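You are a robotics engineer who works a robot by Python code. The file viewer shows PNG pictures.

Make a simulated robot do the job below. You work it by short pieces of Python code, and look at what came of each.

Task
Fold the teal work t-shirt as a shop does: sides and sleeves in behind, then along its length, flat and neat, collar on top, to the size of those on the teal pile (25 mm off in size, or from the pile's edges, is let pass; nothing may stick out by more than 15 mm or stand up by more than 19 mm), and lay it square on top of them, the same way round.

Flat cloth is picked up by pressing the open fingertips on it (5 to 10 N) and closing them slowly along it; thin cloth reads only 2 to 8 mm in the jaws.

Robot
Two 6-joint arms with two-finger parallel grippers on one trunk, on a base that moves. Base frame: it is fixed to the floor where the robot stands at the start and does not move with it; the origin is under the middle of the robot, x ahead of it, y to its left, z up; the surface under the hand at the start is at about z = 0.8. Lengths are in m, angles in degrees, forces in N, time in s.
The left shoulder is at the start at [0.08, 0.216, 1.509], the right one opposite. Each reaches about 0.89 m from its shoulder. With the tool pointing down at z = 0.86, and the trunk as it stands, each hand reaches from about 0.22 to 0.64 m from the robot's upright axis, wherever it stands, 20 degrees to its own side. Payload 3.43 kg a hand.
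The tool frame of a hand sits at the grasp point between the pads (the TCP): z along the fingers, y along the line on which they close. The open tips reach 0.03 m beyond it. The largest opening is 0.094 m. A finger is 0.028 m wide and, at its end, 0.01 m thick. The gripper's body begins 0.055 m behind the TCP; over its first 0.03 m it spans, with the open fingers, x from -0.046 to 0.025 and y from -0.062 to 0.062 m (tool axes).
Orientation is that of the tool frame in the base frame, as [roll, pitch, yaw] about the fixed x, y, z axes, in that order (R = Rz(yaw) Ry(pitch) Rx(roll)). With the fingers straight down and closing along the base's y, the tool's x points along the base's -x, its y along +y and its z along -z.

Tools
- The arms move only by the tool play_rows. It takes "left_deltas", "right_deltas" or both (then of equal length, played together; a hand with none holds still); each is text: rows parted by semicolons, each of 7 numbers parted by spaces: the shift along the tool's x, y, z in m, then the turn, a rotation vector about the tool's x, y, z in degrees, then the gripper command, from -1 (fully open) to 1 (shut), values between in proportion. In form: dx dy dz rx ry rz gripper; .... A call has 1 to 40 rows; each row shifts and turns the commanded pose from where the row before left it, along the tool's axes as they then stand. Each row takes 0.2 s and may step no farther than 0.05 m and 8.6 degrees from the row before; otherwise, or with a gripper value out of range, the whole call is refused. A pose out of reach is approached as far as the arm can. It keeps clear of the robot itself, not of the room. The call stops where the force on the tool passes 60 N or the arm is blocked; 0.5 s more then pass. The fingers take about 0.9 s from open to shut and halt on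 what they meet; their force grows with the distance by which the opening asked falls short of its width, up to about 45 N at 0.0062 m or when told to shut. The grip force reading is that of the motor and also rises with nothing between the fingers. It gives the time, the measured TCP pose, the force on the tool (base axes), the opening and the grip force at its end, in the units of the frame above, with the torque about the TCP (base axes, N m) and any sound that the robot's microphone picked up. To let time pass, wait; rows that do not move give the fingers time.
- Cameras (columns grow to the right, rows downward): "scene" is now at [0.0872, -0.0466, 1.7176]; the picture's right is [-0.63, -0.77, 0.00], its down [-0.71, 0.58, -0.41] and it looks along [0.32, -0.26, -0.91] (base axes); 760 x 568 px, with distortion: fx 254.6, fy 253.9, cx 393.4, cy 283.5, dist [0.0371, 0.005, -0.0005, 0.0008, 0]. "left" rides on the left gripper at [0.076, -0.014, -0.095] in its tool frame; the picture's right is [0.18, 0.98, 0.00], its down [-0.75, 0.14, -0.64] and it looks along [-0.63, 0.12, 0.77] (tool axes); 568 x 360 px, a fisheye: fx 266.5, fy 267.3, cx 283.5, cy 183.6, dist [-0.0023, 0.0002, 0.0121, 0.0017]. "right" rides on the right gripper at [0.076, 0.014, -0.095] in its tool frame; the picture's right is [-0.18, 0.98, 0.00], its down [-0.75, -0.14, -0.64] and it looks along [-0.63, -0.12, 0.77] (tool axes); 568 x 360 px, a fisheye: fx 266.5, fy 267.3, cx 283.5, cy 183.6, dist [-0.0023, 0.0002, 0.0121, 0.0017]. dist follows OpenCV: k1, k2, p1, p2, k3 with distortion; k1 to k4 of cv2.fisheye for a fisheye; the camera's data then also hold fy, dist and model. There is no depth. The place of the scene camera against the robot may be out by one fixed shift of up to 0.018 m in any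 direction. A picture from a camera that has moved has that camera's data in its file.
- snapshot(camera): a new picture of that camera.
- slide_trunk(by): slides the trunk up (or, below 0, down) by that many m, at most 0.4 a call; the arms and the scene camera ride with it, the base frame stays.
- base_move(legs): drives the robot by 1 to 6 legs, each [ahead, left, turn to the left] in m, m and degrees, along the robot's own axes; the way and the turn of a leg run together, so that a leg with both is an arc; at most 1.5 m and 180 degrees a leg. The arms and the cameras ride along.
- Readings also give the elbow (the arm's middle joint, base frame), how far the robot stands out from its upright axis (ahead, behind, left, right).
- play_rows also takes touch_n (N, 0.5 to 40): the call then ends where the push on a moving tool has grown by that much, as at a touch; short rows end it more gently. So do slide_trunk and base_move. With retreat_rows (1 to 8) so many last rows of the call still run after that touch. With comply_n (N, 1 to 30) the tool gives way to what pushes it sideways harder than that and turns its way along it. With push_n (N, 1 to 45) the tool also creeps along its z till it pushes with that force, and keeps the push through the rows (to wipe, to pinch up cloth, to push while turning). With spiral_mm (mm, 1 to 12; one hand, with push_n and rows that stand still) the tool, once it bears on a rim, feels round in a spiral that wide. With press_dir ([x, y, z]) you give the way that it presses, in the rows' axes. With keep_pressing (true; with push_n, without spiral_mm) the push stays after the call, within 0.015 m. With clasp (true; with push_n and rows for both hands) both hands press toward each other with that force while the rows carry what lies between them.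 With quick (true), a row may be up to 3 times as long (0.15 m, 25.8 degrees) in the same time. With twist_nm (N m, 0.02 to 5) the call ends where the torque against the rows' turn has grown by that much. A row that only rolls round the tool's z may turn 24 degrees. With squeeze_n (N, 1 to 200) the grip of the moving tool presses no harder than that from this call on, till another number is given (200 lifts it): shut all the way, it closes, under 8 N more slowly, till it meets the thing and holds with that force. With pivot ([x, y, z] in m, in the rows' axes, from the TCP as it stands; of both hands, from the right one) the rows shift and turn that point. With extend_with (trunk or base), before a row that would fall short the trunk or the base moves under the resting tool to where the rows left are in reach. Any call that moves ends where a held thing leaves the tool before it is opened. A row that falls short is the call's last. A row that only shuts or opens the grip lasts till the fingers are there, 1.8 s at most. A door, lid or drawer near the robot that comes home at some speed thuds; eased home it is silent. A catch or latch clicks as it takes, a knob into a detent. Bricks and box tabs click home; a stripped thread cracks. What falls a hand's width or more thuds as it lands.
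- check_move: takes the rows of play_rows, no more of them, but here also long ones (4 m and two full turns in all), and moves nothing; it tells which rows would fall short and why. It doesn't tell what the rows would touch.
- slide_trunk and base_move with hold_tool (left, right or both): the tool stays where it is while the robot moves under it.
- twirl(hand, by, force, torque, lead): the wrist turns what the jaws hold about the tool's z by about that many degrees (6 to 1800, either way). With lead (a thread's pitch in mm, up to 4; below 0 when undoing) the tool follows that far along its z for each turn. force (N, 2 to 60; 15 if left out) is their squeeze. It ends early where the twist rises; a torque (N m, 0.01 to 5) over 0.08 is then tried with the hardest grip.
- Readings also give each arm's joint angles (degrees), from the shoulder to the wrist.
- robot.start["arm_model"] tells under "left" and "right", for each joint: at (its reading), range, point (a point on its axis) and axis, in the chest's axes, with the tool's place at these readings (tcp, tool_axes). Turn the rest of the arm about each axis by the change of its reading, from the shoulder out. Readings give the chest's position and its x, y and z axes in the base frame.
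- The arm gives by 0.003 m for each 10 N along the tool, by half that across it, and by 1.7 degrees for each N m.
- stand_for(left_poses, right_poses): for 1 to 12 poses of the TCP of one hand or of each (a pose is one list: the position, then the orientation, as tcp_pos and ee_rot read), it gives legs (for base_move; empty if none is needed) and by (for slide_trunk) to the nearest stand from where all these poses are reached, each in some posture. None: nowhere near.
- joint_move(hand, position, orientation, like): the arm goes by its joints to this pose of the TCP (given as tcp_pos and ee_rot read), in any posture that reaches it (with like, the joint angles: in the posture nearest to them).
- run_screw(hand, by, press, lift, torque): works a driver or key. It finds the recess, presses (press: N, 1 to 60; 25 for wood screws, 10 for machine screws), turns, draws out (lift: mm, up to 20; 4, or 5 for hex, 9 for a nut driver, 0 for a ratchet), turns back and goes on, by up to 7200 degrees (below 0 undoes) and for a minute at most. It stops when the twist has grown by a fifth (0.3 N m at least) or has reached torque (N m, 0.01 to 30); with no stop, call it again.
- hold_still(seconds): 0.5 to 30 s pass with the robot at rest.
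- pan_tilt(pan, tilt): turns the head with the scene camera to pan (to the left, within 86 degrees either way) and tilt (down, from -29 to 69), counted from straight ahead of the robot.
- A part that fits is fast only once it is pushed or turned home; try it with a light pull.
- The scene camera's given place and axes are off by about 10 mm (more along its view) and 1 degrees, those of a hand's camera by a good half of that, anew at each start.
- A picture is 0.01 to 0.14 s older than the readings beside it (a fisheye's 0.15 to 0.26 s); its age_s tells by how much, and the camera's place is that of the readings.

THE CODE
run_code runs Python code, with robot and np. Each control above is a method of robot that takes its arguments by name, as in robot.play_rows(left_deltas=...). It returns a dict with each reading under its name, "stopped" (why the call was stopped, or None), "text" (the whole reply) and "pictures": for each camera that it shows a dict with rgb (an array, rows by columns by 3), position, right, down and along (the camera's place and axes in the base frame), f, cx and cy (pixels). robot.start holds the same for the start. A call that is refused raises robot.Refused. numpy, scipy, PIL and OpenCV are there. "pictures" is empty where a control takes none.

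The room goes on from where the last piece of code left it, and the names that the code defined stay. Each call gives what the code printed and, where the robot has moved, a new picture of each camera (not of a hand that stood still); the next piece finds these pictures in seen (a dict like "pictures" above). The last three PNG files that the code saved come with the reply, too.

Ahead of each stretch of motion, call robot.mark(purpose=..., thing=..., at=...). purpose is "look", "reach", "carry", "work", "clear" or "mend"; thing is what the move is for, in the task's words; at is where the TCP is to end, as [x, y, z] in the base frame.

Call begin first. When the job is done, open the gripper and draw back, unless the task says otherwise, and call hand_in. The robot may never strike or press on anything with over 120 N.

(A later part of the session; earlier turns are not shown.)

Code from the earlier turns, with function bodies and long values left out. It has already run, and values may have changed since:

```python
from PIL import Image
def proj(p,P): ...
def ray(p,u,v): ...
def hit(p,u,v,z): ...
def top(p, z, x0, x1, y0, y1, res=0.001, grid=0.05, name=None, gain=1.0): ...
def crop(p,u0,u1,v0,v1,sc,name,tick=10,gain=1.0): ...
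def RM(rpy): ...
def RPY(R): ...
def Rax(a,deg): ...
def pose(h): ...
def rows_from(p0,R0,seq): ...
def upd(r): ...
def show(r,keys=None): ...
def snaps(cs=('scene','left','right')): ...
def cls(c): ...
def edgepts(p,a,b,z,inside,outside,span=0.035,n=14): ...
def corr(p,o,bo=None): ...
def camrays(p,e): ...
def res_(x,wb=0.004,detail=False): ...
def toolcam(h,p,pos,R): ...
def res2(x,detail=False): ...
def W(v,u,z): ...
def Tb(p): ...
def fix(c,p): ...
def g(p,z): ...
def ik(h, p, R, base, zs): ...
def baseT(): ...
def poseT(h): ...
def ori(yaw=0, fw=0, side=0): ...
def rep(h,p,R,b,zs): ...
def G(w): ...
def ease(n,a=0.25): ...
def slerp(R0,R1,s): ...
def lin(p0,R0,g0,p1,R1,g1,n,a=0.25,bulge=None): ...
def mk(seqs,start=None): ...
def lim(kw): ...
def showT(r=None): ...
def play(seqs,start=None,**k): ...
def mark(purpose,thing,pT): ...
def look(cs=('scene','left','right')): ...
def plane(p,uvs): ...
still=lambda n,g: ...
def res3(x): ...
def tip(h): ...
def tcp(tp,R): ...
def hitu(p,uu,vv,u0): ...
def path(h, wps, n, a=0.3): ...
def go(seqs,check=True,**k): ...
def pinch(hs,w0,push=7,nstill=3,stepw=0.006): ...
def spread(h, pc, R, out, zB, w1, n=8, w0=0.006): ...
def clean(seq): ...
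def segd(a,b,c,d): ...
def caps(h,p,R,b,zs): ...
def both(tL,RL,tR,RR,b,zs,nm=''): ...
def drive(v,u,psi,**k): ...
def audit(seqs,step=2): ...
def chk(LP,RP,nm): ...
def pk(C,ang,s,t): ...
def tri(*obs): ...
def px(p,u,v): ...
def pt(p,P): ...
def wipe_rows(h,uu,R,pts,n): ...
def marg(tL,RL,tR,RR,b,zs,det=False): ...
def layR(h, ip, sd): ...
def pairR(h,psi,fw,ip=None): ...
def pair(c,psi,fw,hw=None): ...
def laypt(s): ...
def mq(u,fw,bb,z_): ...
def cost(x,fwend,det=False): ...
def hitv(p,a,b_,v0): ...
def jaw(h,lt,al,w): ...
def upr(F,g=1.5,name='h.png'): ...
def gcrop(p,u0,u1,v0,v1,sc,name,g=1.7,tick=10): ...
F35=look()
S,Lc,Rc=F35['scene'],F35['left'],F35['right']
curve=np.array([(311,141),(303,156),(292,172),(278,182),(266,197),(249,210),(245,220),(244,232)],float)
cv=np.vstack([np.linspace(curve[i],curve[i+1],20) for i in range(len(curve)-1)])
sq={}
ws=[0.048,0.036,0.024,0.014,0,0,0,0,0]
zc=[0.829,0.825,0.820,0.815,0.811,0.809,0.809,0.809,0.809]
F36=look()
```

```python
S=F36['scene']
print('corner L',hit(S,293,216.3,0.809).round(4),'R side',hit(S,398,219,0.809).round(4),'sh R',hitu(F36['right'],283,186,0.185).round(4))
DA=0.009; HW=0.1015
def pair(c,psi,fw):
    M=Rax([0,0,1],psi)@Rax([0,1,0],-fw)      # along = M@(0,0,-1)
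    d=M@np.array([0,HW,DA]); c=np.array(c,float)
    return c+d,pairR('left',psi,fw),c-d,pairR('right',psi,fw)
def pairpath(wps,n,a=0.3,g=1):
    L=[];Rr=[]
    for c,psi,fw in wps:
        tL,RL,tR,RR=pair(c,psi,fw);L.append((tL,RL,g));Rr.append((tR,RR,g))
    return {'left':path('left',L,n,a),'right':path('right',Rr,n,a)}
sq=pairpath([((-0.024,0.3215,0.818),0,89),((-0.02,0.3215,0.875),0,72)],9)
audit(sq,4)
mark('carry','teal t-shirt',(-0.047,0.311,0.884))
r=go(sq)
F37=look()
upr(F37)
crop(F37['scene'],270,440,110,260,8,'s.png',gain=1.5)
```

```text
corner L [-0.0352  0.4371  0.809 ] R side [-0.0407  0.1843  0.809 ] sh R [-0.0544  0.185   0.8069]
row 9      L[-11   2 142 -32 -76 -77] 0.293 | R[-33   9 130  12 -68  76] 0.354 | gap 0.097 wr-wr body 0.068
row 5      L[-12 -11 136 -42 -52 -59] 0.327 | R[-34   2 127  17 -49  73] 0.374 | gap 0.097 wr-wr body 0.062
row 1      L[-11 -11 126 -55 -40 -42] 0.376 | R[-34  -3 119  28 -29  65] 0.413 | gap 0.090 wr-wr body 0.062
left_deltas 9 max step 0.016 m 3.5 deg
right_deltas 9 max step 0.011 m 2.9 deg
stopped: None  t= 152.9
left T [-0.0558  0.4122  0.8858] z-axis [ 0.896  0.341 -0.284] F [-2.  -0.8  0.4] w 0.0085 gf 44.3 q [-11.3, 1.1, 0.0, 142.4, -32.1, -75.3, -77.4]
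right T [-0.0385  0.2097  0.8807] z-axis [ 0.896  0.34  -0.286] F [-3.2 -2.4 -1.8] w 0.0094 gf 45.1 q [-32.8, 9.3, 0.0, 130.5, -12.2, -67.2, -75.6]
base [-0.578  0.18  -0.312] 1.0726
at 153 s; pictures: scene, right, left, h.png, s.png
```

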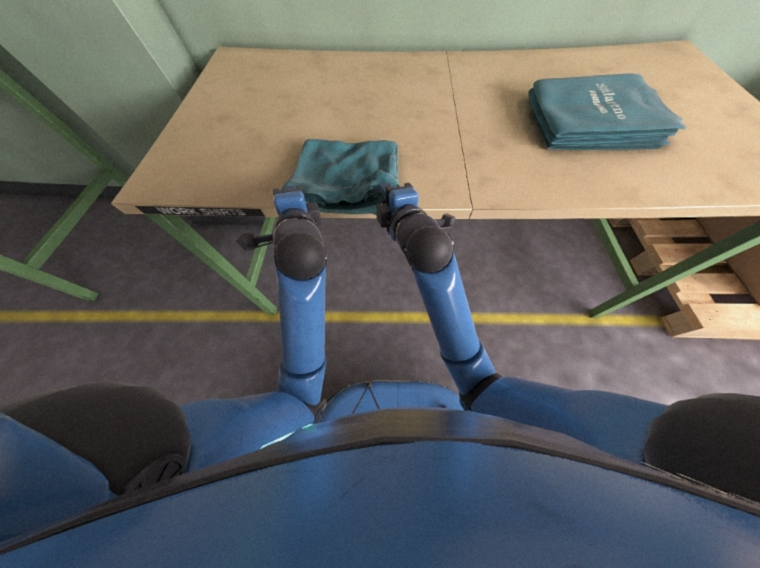

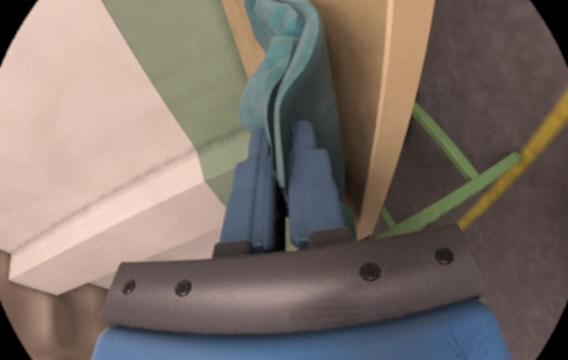

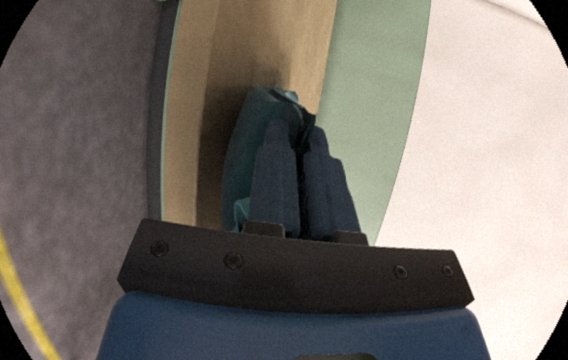

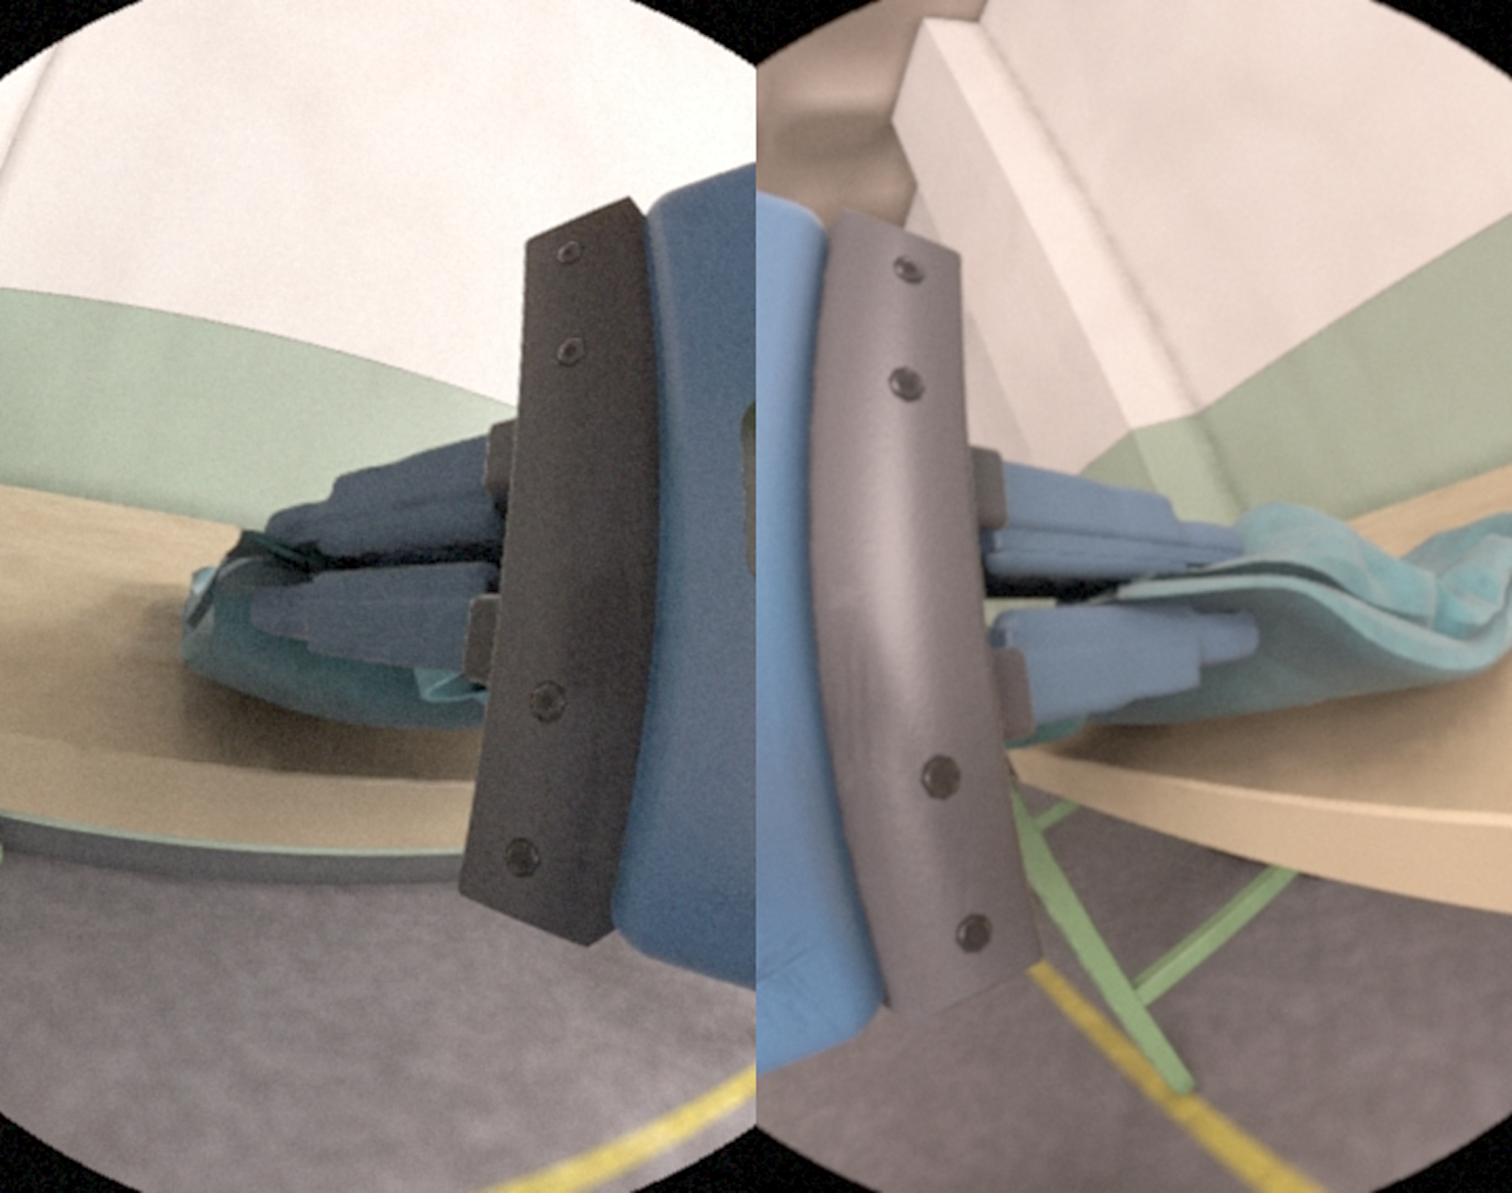

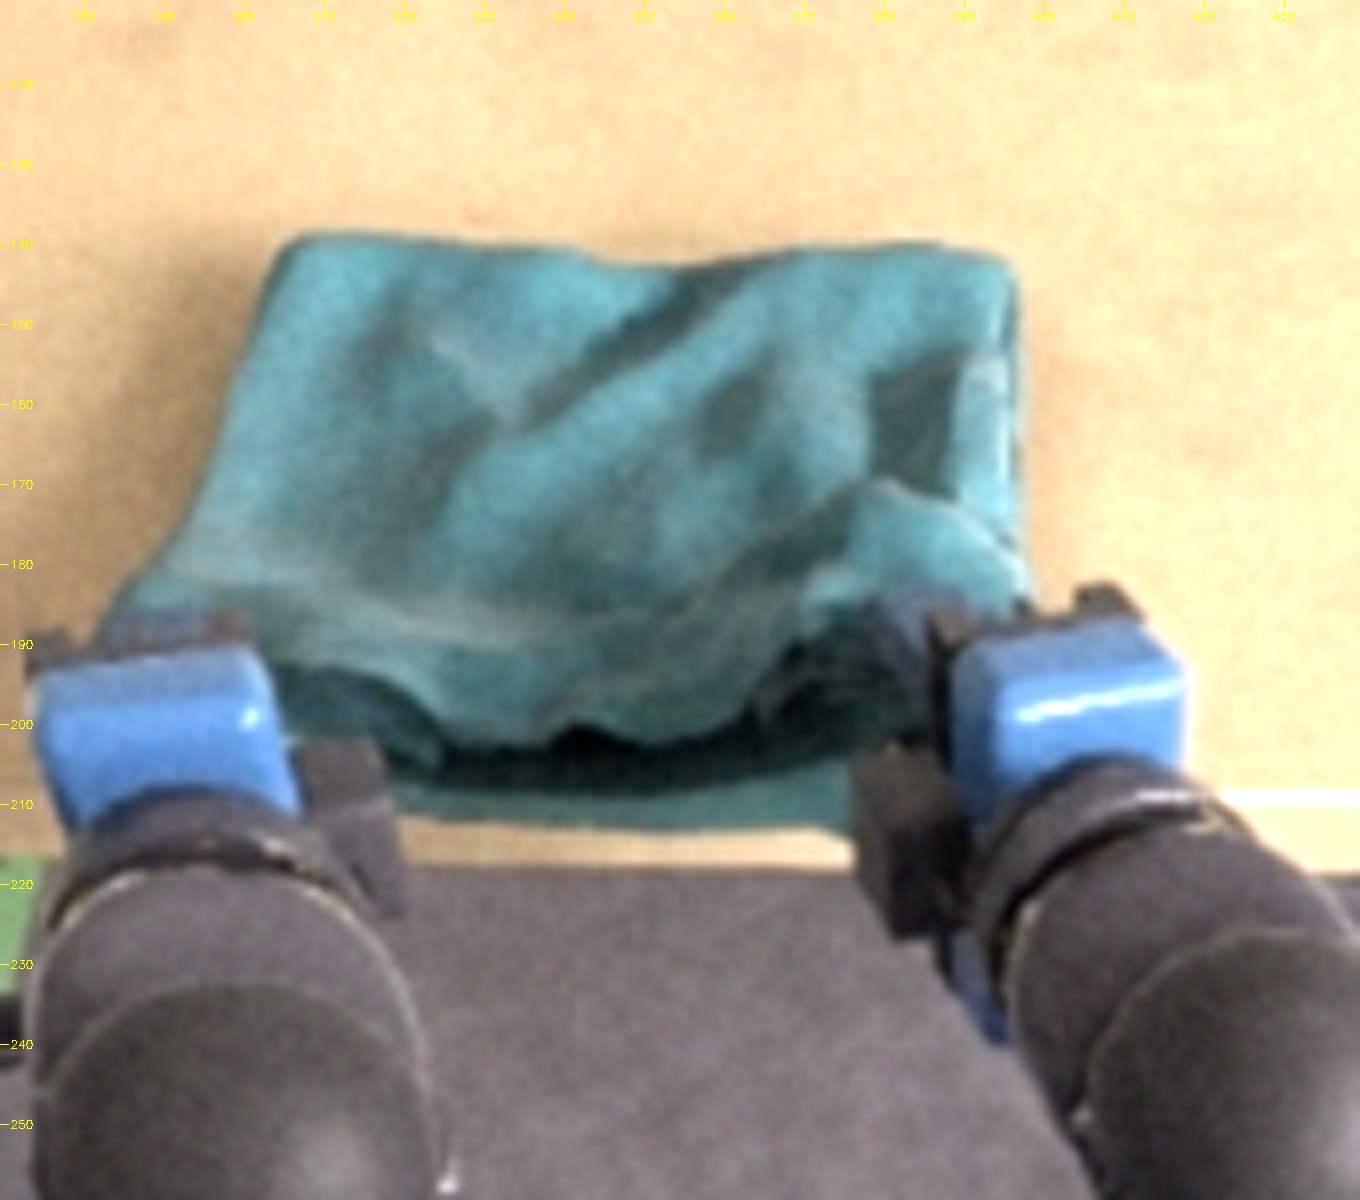

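```python
mark('carry','teal t-shirt',(-0.047,0.311,1.284))
r=upd(robot.slide_trunk(by=0.4)); showT(r)
F38=look()
upr(F38)
crop(F38['scene'],230,470,130,370,5,'s.png',gain=1.5)
```

```text
stopped: None  t= 158.7
left T [-0.0551  0.4119  1.2849] z-axis [ 0.895  0.342 -0.286] F [-1.1 -1.  -0.2] w 0.0085 gf 44.6 q [-11.4, 1.1, 0.0, 142.3, -32.2, -75.4, -77.3]
right T [-0.0377  0.2102  1.2801] z-axis [ 0.895  0.34  -0.287] F [-1.8 -2.3 -3. ] w 0.0094 gf 45.5 q [-32.8, 9.3, 0.0, 130.4, -12.2, -67.2, -75.6]
base [-0.577  0.18  -0.312] 1.4725
at 160 s; pictures: scene, right, left, h.png, s.png
```

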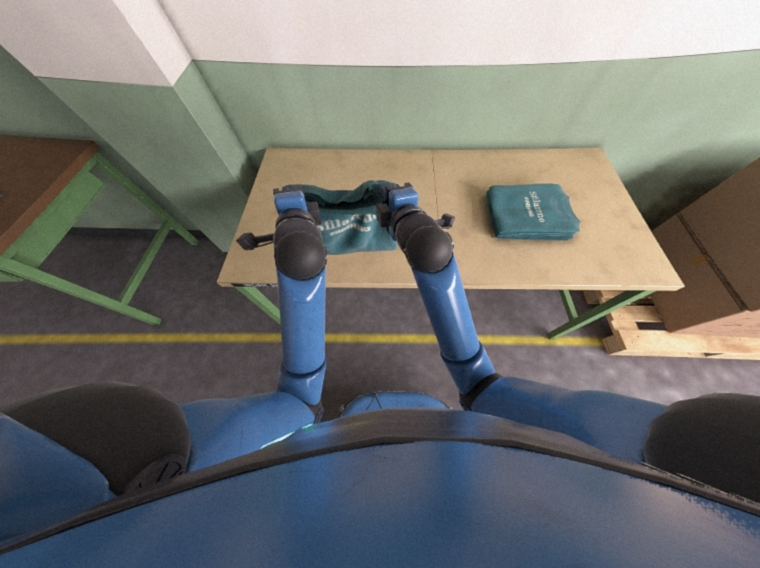

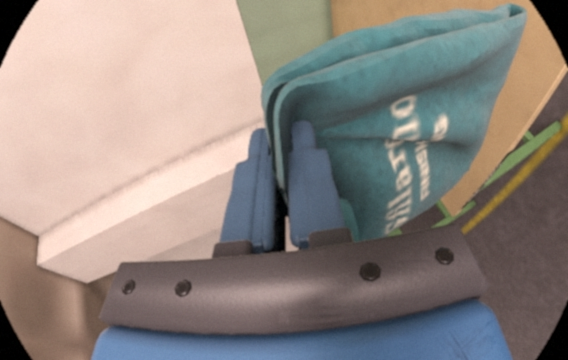

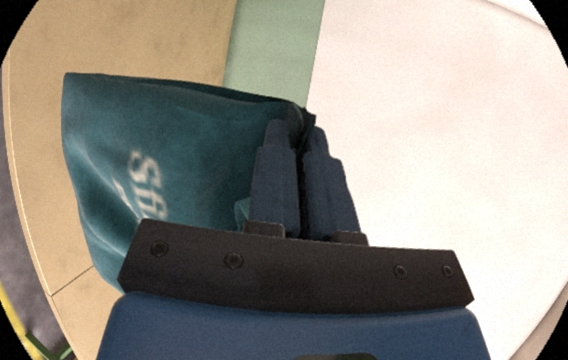

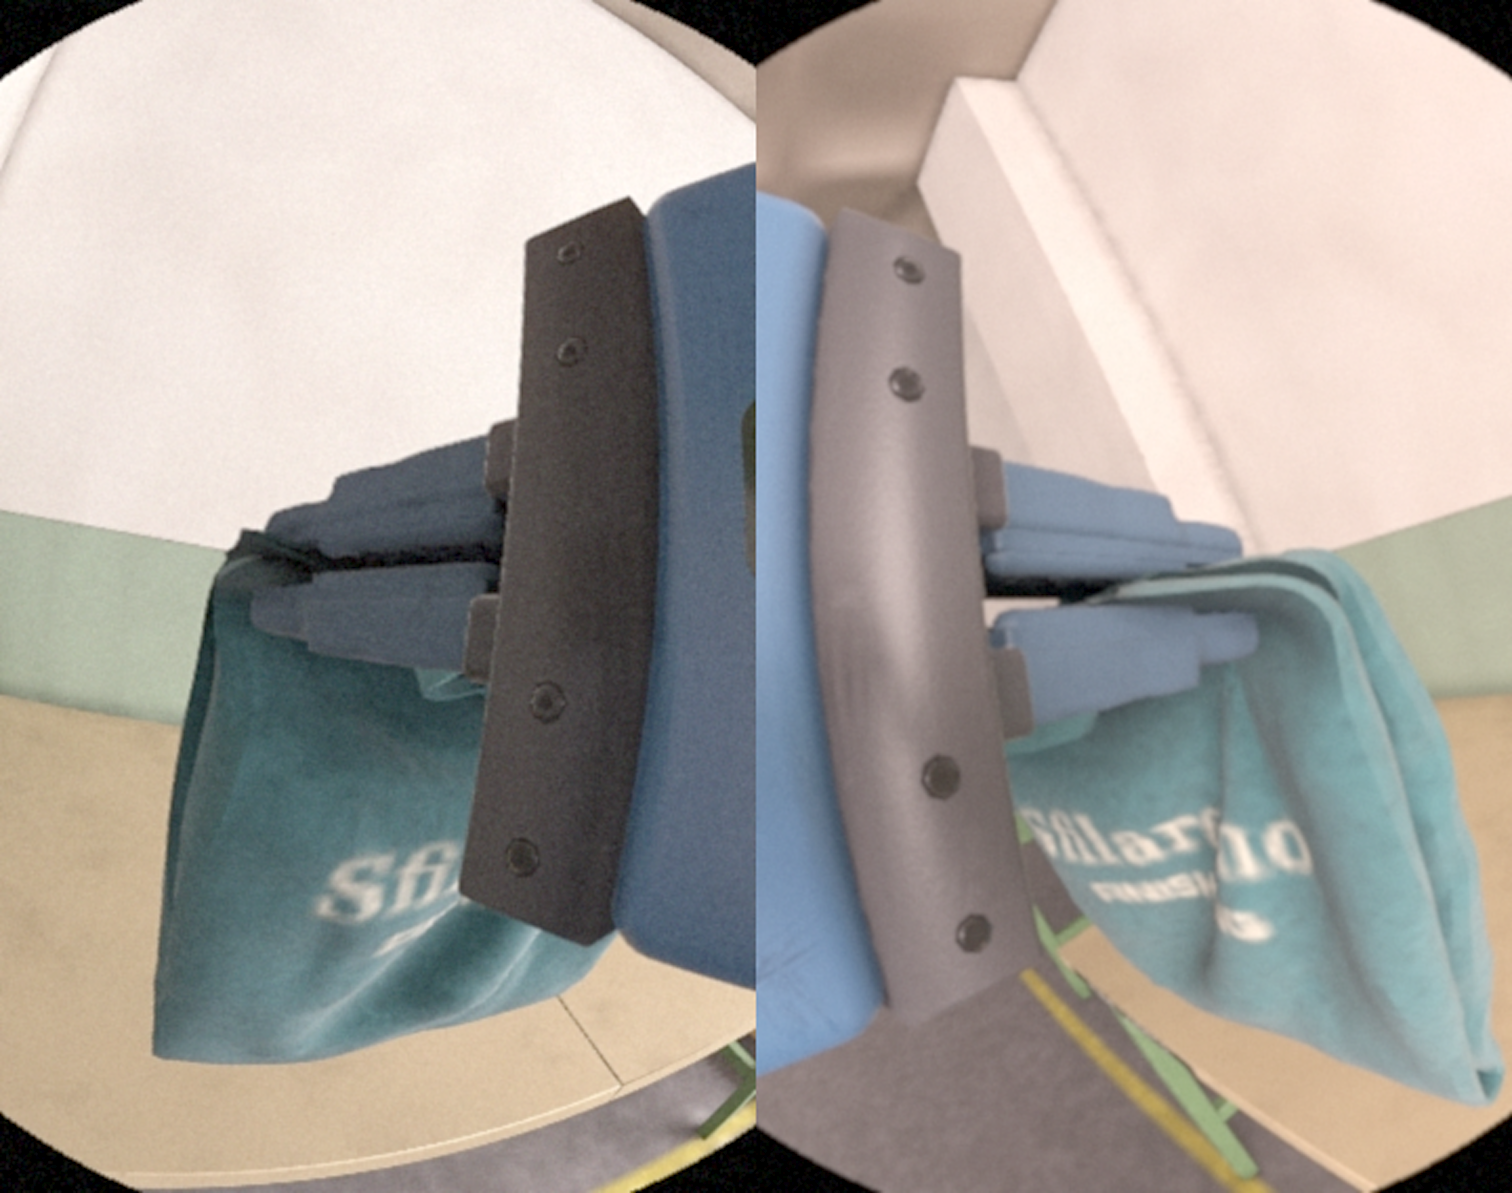

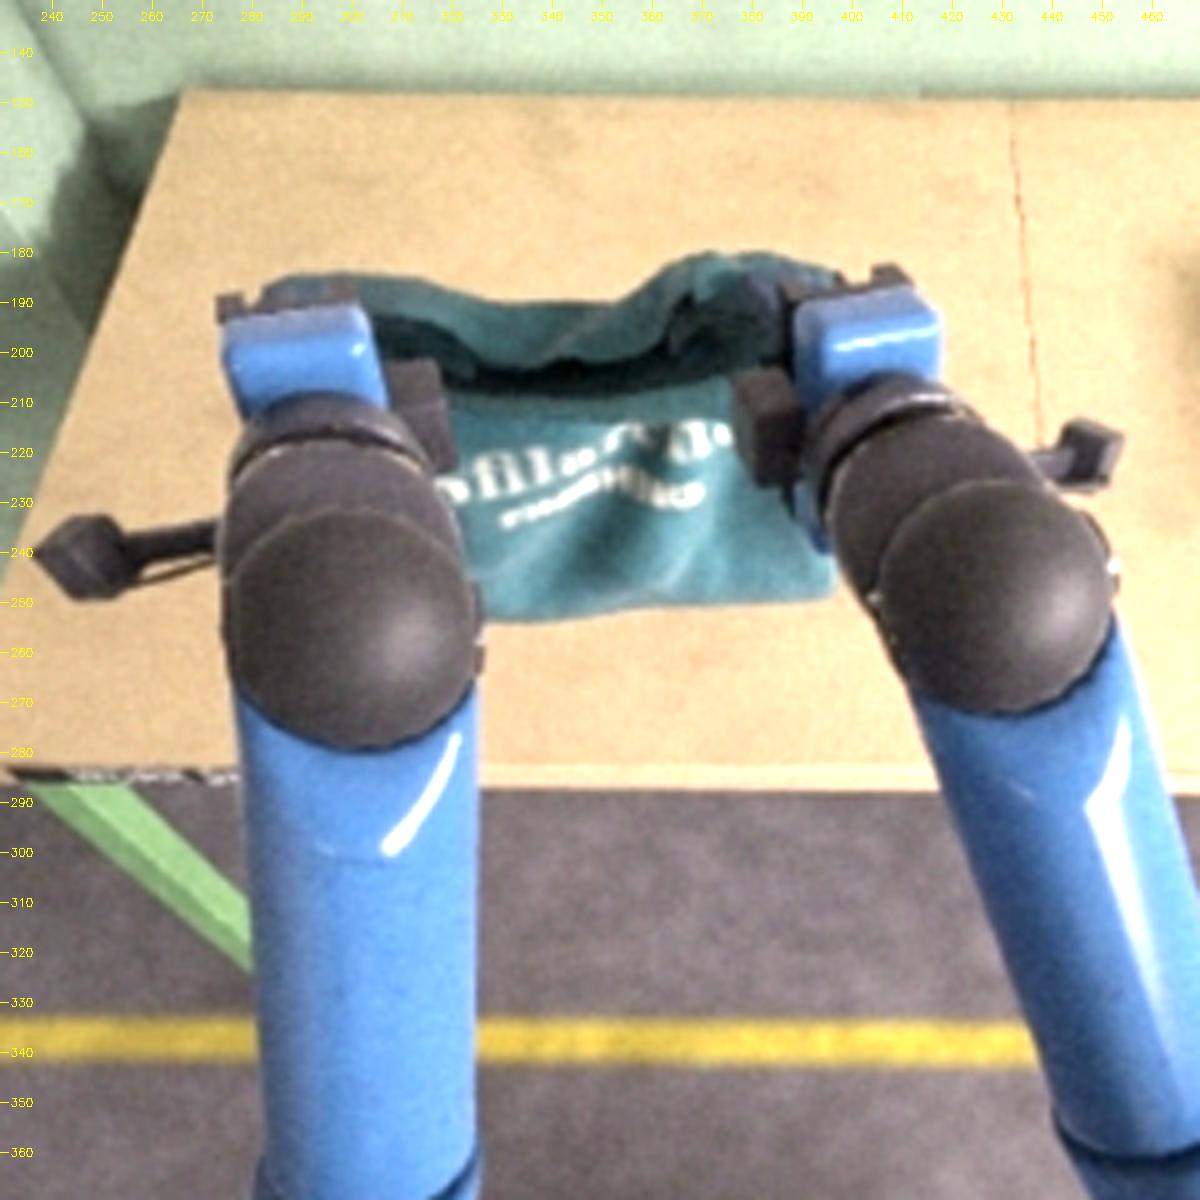

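```python
HW=0.104
def laypt(s):
    us=[-0.518,-0.46,-0.42,-0.39,-0.35,-0.31,-0.24,-0.2]; zz=[0.864,0.925,0.966,0.997,1.037,1.075,1.125,1.15]
    return np.interp(s,us,zz)
def fwp(u): return np.interp(u,[-0.518,-0.46,-0.39,-0.31,-0.24,-0.2],[-38,-24,-10,3,13,15])
b,zs=baseT()
for psi in(-40,-45):
  for z_ in(1.4725,1.40):
    print('psi',psi,'zs',z_)
    for u in(-0.2,-0.24,-0.31,-0.35,-0.39,-0.42,-0.46,-0.49,-0.518):
        ok=[(ub,marg(*pair((0.36,u,laypt(u)),-90,fwp(u)),(-0.21,ub,psi),z_)) for ub in np.arange(-0.5,0.25,0.01)]
        g=[x for x,m in ok if m>0]
        print('   ',u,(round(min(g),2),round(max(g),2)) if g else None,round(max(m for x,m in ok),1))
```

```text
psi -40 zs 1.4725
    -0.2 (np.float64(-0.01), np.float64(0.24)) 9.2
    -0.24 (np.float64(-0.06), np.float64(0.23)) 11.2
    -0.31 (np.float64(-0.15), np.float64(0.11)) 14.0
    -0.35 (np.float64(-0.22), np.float64(0.03)) 14.0
    -0.39 (np.float64(-0.3), np.float64(-0.05)) 13.2
    -0.42 (np.float64(-0.36), np.float64(-0.13)) 12.6
    -0.46 (np.float64(-0.45), np.float64(-0.23)) 11.3
    -0.49 (np.float64(-0.5), np.float64(-0.33)) 10.7
    -0.518 (np.float64(-0.5), np.float64(-0.43)) 7.9
psi -40 zs 1.4
    -0.2 None -0.5
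    -0.24 (np.float64(0.16), np.float64(0.24)) 3.6
    -0.31 (np.float64(-0.08), np.float64(0.13)) 4.8
    -0.35 (np.float64(-0.13), np.float64(0.05)) 7.9
    -0.39 (np.float64(-0.2), np.float64(-0.02)) 11.6
    -0.42 (np.float64(-0.26), np.float64(-0.09)) 11.4
    -0.46 (np.float64(-0.36), np.float64(-0.19)) 10.3
    -0.49 (np.float64(-0.45), np.float64(-0.27)) 10.0
    -0.518 (np.float64(-0.5), np.float64(-0.35)) 9.5
psi -45 zs 1.4725
    -0.2 (np.float64(0.01), np.float64(0.24)) 11.5
    -0.24 (np.float64(-0.04), np.float64(0.24)) 13.9
    -0.31 (np.float64(-0.13), np.float64(0.14)) 15.4
    -0.35 (np.float64(-0.2), np.float64(0.06)) 14.8
    -0.39 (np.float64(-0.29), np.float64(-0.03)) 13.5
    -0.42 (np.float64(-0.34), np.float64(-0.1)) 12.8
    -0.46 (np.float64(-0.42), np.float64(-0.21)) 12.2
    -0.49 (np.float64(-0.47), np.float64(-0.3)) 11.1
    -0.518 (np.float64(-0.5), np.float64(-0.4)) 6.6
psi -45 zs 1.4
    -0.2 (np.float64(0.2), np.float64(0.24)) 2.1
    -0.24 (np.float64(0.1), np.float64(0.24)) 6.7
    -0.31 (np.float64(-0.06), np.float64(0.15)) 7.7
    -0.35 (np.float64(-0.11), np.float64(0.08)) 10.4
    -0.39 (np.float64(-0.18), np.float64(0.0)) 12.5
    -0.42 (np.float64(-0.24), np.float64(-0.07)) 11.1
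    -0.46 (np.float64(-0.34), np.float64(-0.16)) 10.8
    -0.49 (np.float64(-0.44), np.float64(-0.24)) 10.2
    -0.518 (np.float64(-0.5), np.float64(-0.33)) 10.1
at 160 s; pictures: none, as the robot has not moved
```

```python
B1=(-0.215,0.035,-40.0); c1=np.array([0.36,-0.185,1.165])
b,zs=baseT(); dpsi=b[2]-B1[2]
crel=Rax([0,0,1],dpsi)@(c1-np.array([B1[0],B1[1],0]))+np.array([b[0],b[1],0]); psr=-90+dpsi
print(crel,psr)
sq=pairpath([((0.015,0.345,1.225),psr*0.35,42),(crel,psr,16)],18,0.3)
audit(sq,2)
print(robot.check_move(**mk(sq))['text'][:600]); lim(mk(sq))
```

```text
[0.00575166 0.37793526 1.165     ] -50.311840172262094
row 18     L[   6   33  101    1 -109 -142] 0.490 | R[ -47   30  103   19 -113    7] 0.483 J6 | gap 0.018 fore-bar body 0.073
row 16     L[   6   32  103    1 -109 -140] 0.482 | R[ -46   30  104   20 -112   10] 0.479 | gap 0.026 fore-bar body 0.074
row 14     L[   6   30  108    1 -107 -133] 0.461 | R[ -44   29  107   21 -110   20] 0.467 | gap 0.048 fore-bar body 0.078
row 12     L[   5   27  114    0 -105 -123] 0.432 | R[ -42   28  110   21 -106   32] 0.452 | gap 0.076 fore-bar body 0.083
row 10     L[   4   24  121   -3 -103 -114] 0.403 | R[ -39   26  114   20 -102   44] 0.434 | gap 0.098 wr-wr body 0.086
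row 8      L[   3   21  127   -7 -100 -105] 0.374 | R[-38  23 119  19 -97  54] 0.412 | gap 0.102 wr-wr body 0.084
row 6      L[  0  14 133 -12 -92 -98] 0.340 | R[-37  18 124  19 -88  61] 0.386 | gap 0.103 wr-wr body 0.074
row 4      L[ -5   8 139 -20 -84 -89] 0.312 | R[-35  14 128  16 -79  68] 0.367 | gap 0.100 wr-wr body 0.069
row 2      L[ -9   3 141 -28 -78 -81] 0.297 | R[-34  10 130  14 -70  73] 0.357 | gap 0.097 wr-wr body 0.067
every row is in reach
left_deltas 18 max step 0.014 m 5.4 deg
right_deltas 18 max step 0.015 m 5.4 deg
at 160 s; pictures: scene
```

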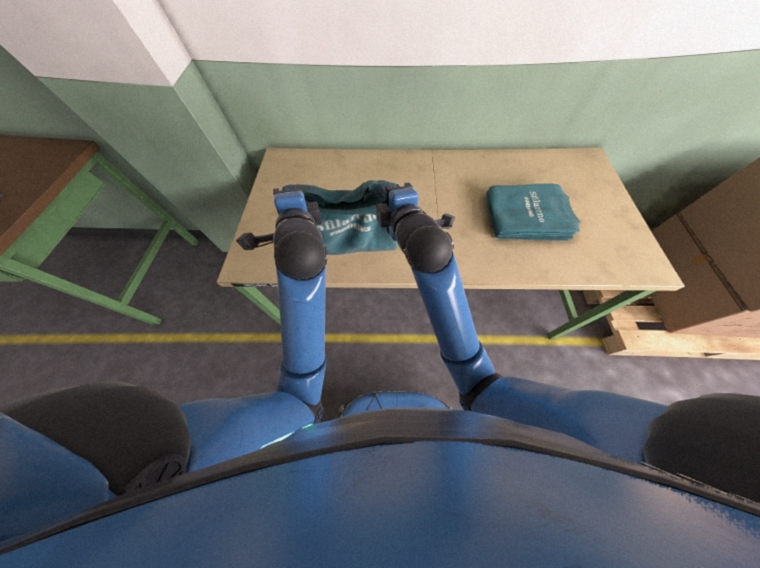

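```python
c1=np.array([0.36,-0.21,1.158])
crel=Rax([0,0,1],dpsi)@(c1-np.array([B1[0],B1[1],0]))+np.array([b[0],b[1],0])
sq=pairpath([((0.015,0.34,1.22),psr*0.35,42),(crel,psr,16)],18,0.3)
mark('carry','teal t-shirt',c1+[0,0,0.03])
r=go(sq)
F39=look()
if r is not None and not r['stopped']:
    r=drive(*B1)
F40=look()
print(baseT(),tip('left'),tip('right'))
Image.fromarray(F39['scene']['rgb']).resize((1520,1136),Image.BICUBIC).save('s0.png')
Image.fromarray(F40['scene']['rgb']).resize((1520,1136),Image.BICUBIC).save('s.png')
Image.fromarray(np.hstack([F40['left']['rgb'],F40['right']['rgb']])).resize((1704,540),Image.BICUBIC).save('h.png')
```

```text
left_deltas 18 max step 0.014 m 5.4 deg
right_deltas 18 max step 0.012 m 5.4 deg
stopped: None  t= 164.8
left T [0.086  0.4265 1.1946] z-axis [ 0.429  0.019 -0.903] F [-1.3 -0.3 -0.2] w 0.0083 gf 44.2 q [3.5, 34.4, 0.0, 97.8, 0.3, -106.8, -140.1]
right T [-0.0695  0.2892  1.1766] z-axis [ 0.426  0.019 -0.905] F [-0.8  0.1 -1.1] w 0.0092 gf 45.6 q [-43.5, 29.4, 0.0, 103.2, -17.4, -111.8, -8.7]
base [-0.578  0.18  -0.312] 1.4725
stopped: None  t= 169.5
left T [ 0.4549 -0.1938  1.1957] z-axis [ 0.341 -0.259 -0.904] F [-1.7 -0.5 -1.1] w 0.0083 gf 44.0 q [3.5, 34.5, 0.0, 97.8, 0.5, -106.9, -140.4]
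right T [ 0.2478 -0.2012  1.1771] z-axis [ 0.344 -0.252 -0.905] F [-1.2 -0.2 -2.1] w 0.0092 gf 44.7 q [-43.5, 29.4, 0.0, 103.2, -17.3, -111.9, -8.8]
base [-2.1500e-01  3.6000e-02 -3.9635e+01] 1.4725
((np.float64(-0.2145794958624079), np.float64(0.036434598329539325), np.float64(-39.63498349453867)), np.float64(1.4725)) [ 0.46511942 -0.20159741  1.1685884 ] [ 0.25812668 -0.20874553  1.14996365]
at 171 s; pictures: scene, right, left, s0.png, s.png, h.png
```

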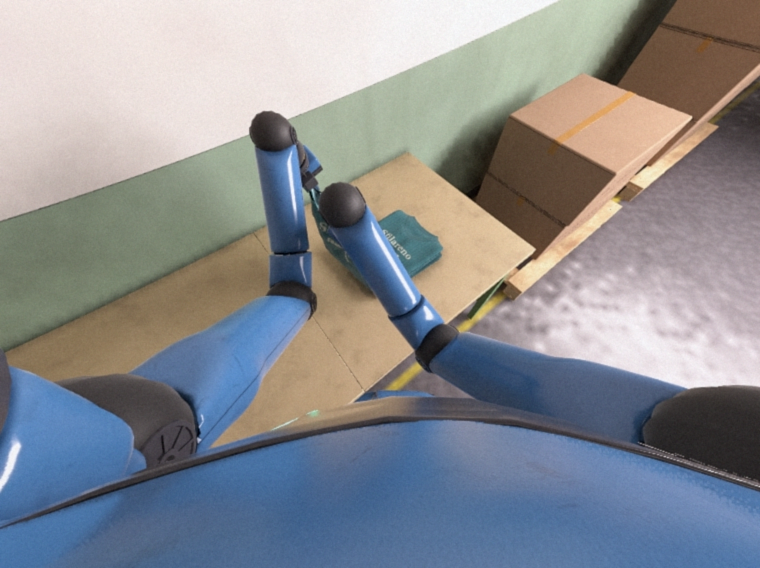

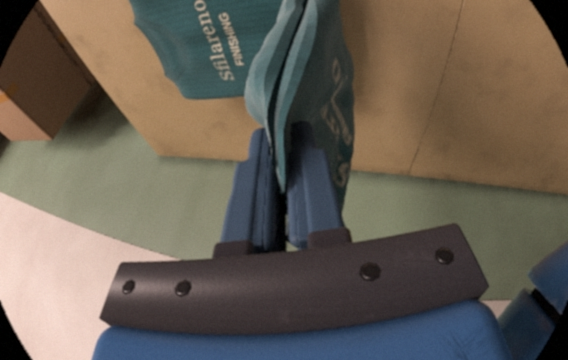

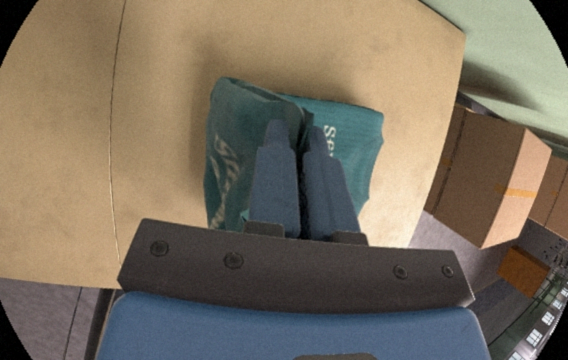

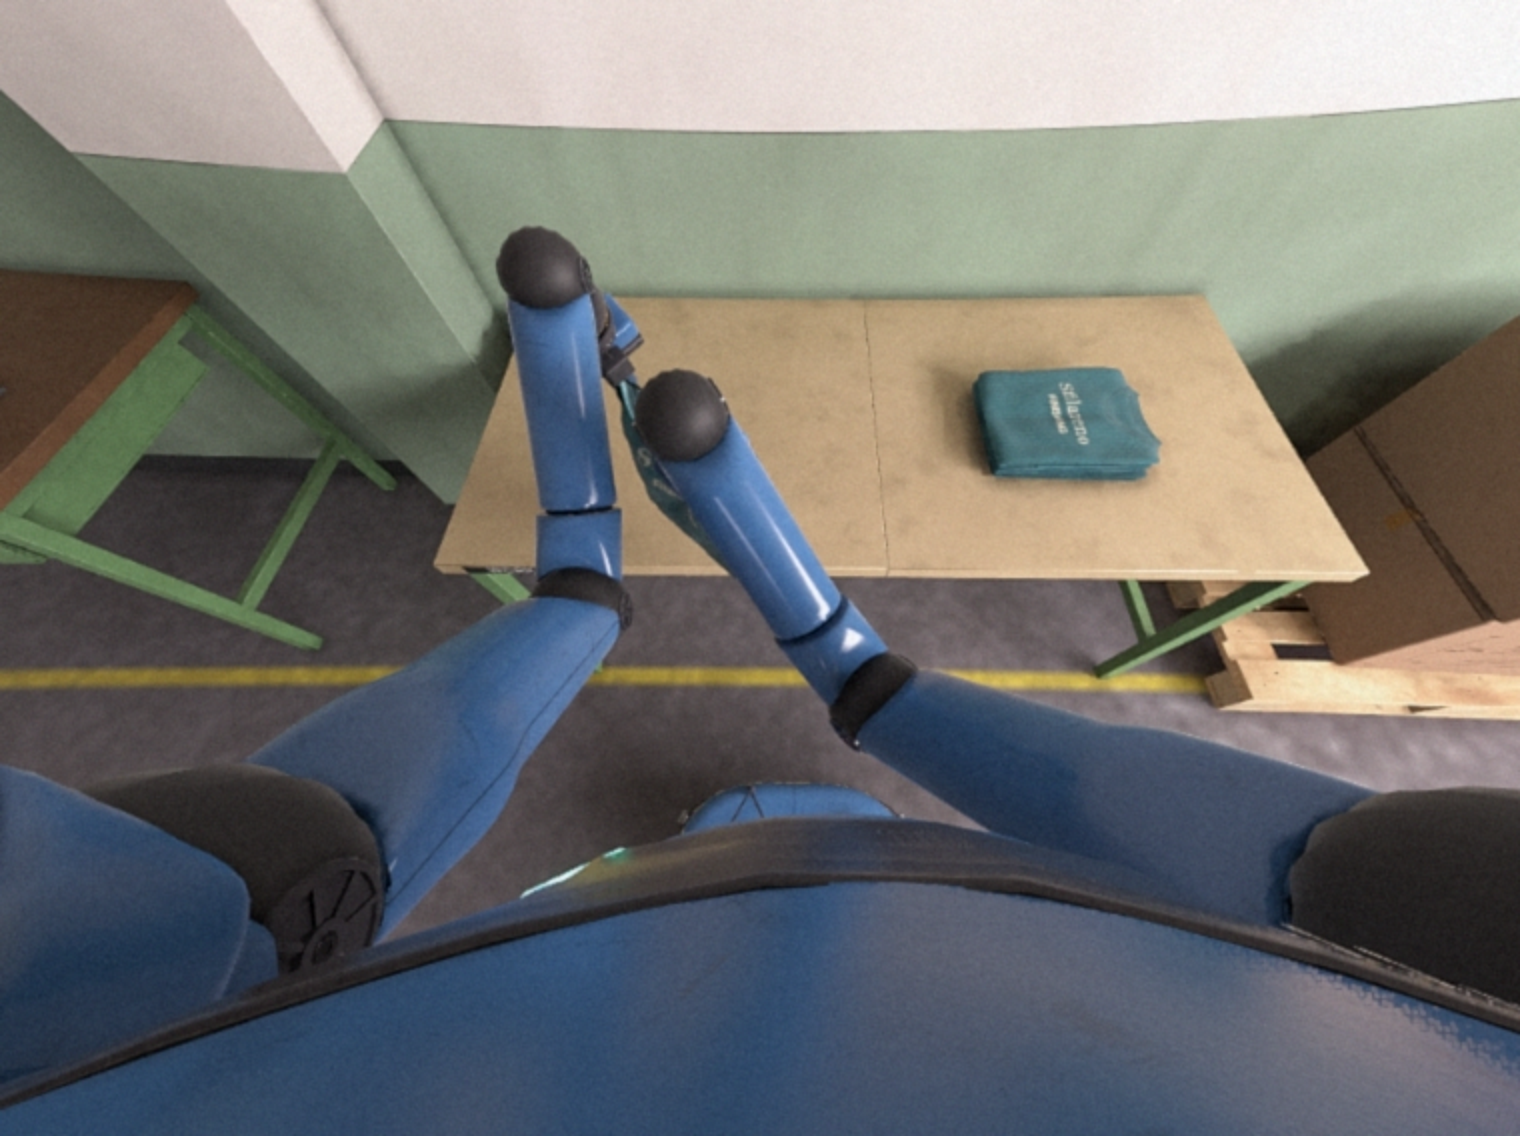

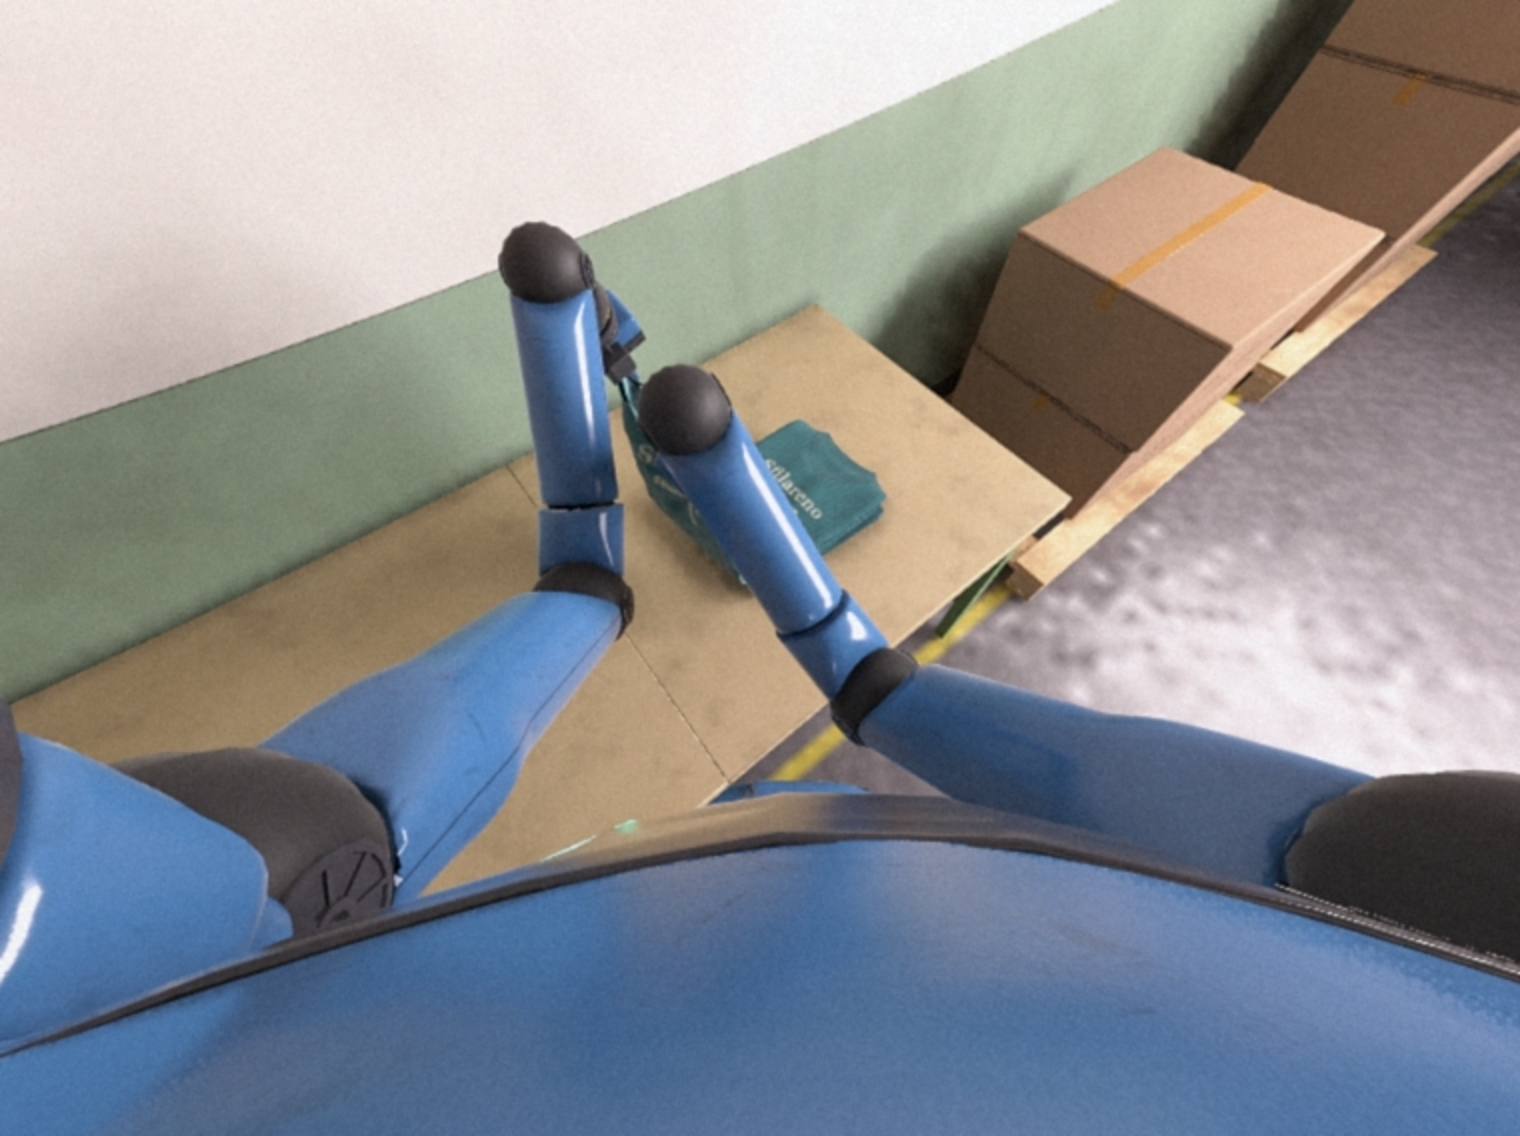

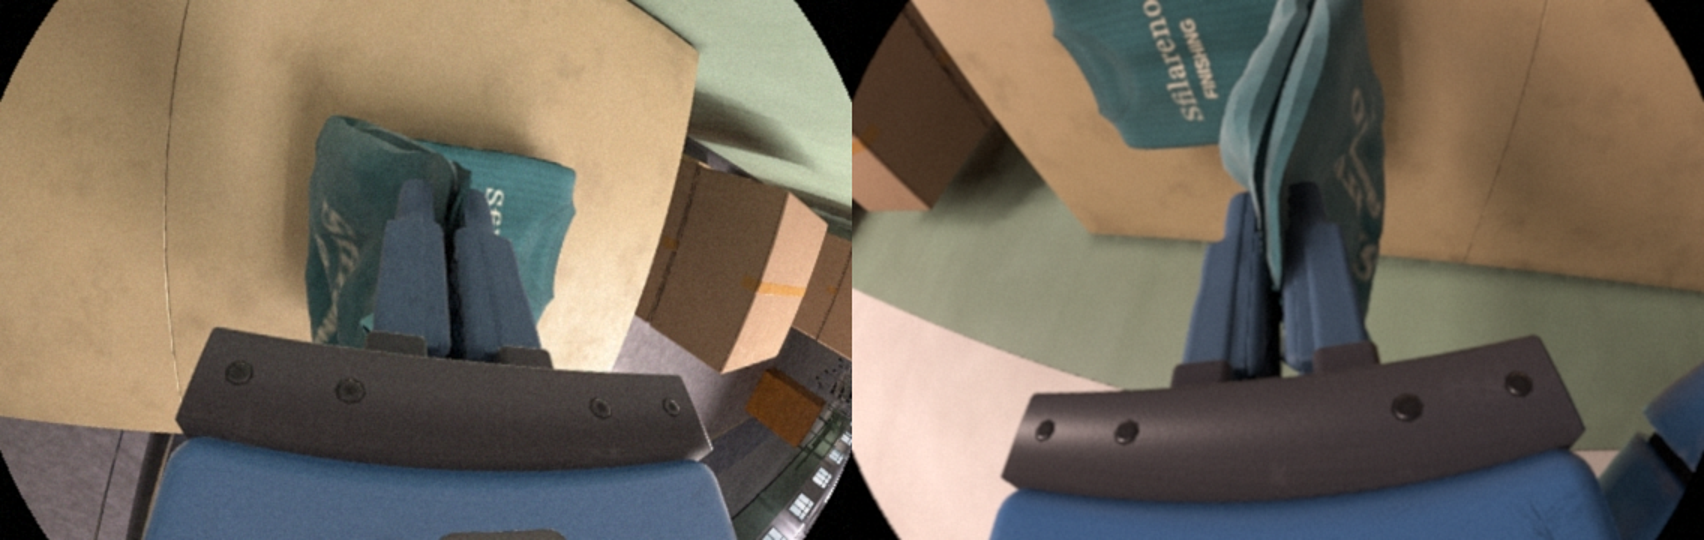

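```python
F40=look()
print(baseT(),tip('left'),tip('right'))
gcrop(F40['scene'],300,460,170,310,8,'s.png',1.6)
gcrop(F40['left'],190,400,60,260,6,'l.png',1.6)
gcrop(F40['right'],120,370,0,200,5,'r.png',1.6)
for c in F40: print(c,F40[c]['position'].round(3))
```

```text
((np.float64(-0.2145794958624079), np.float64(0.036434598329539325), np.float64(-39.63498349453867)), np.float64(1.4725)) [ 0.46511942 -0.20159741  1.1685884 ] [ 0.25812668 -0.20874553  1.14996365]
scene [-0.12  -0.028  1.678]
left [ 0.494 -0.142  1.301]
right [ 0.147 -0.175  1.231]
at 172 s; pictures: s.png, l.png, r.png
```

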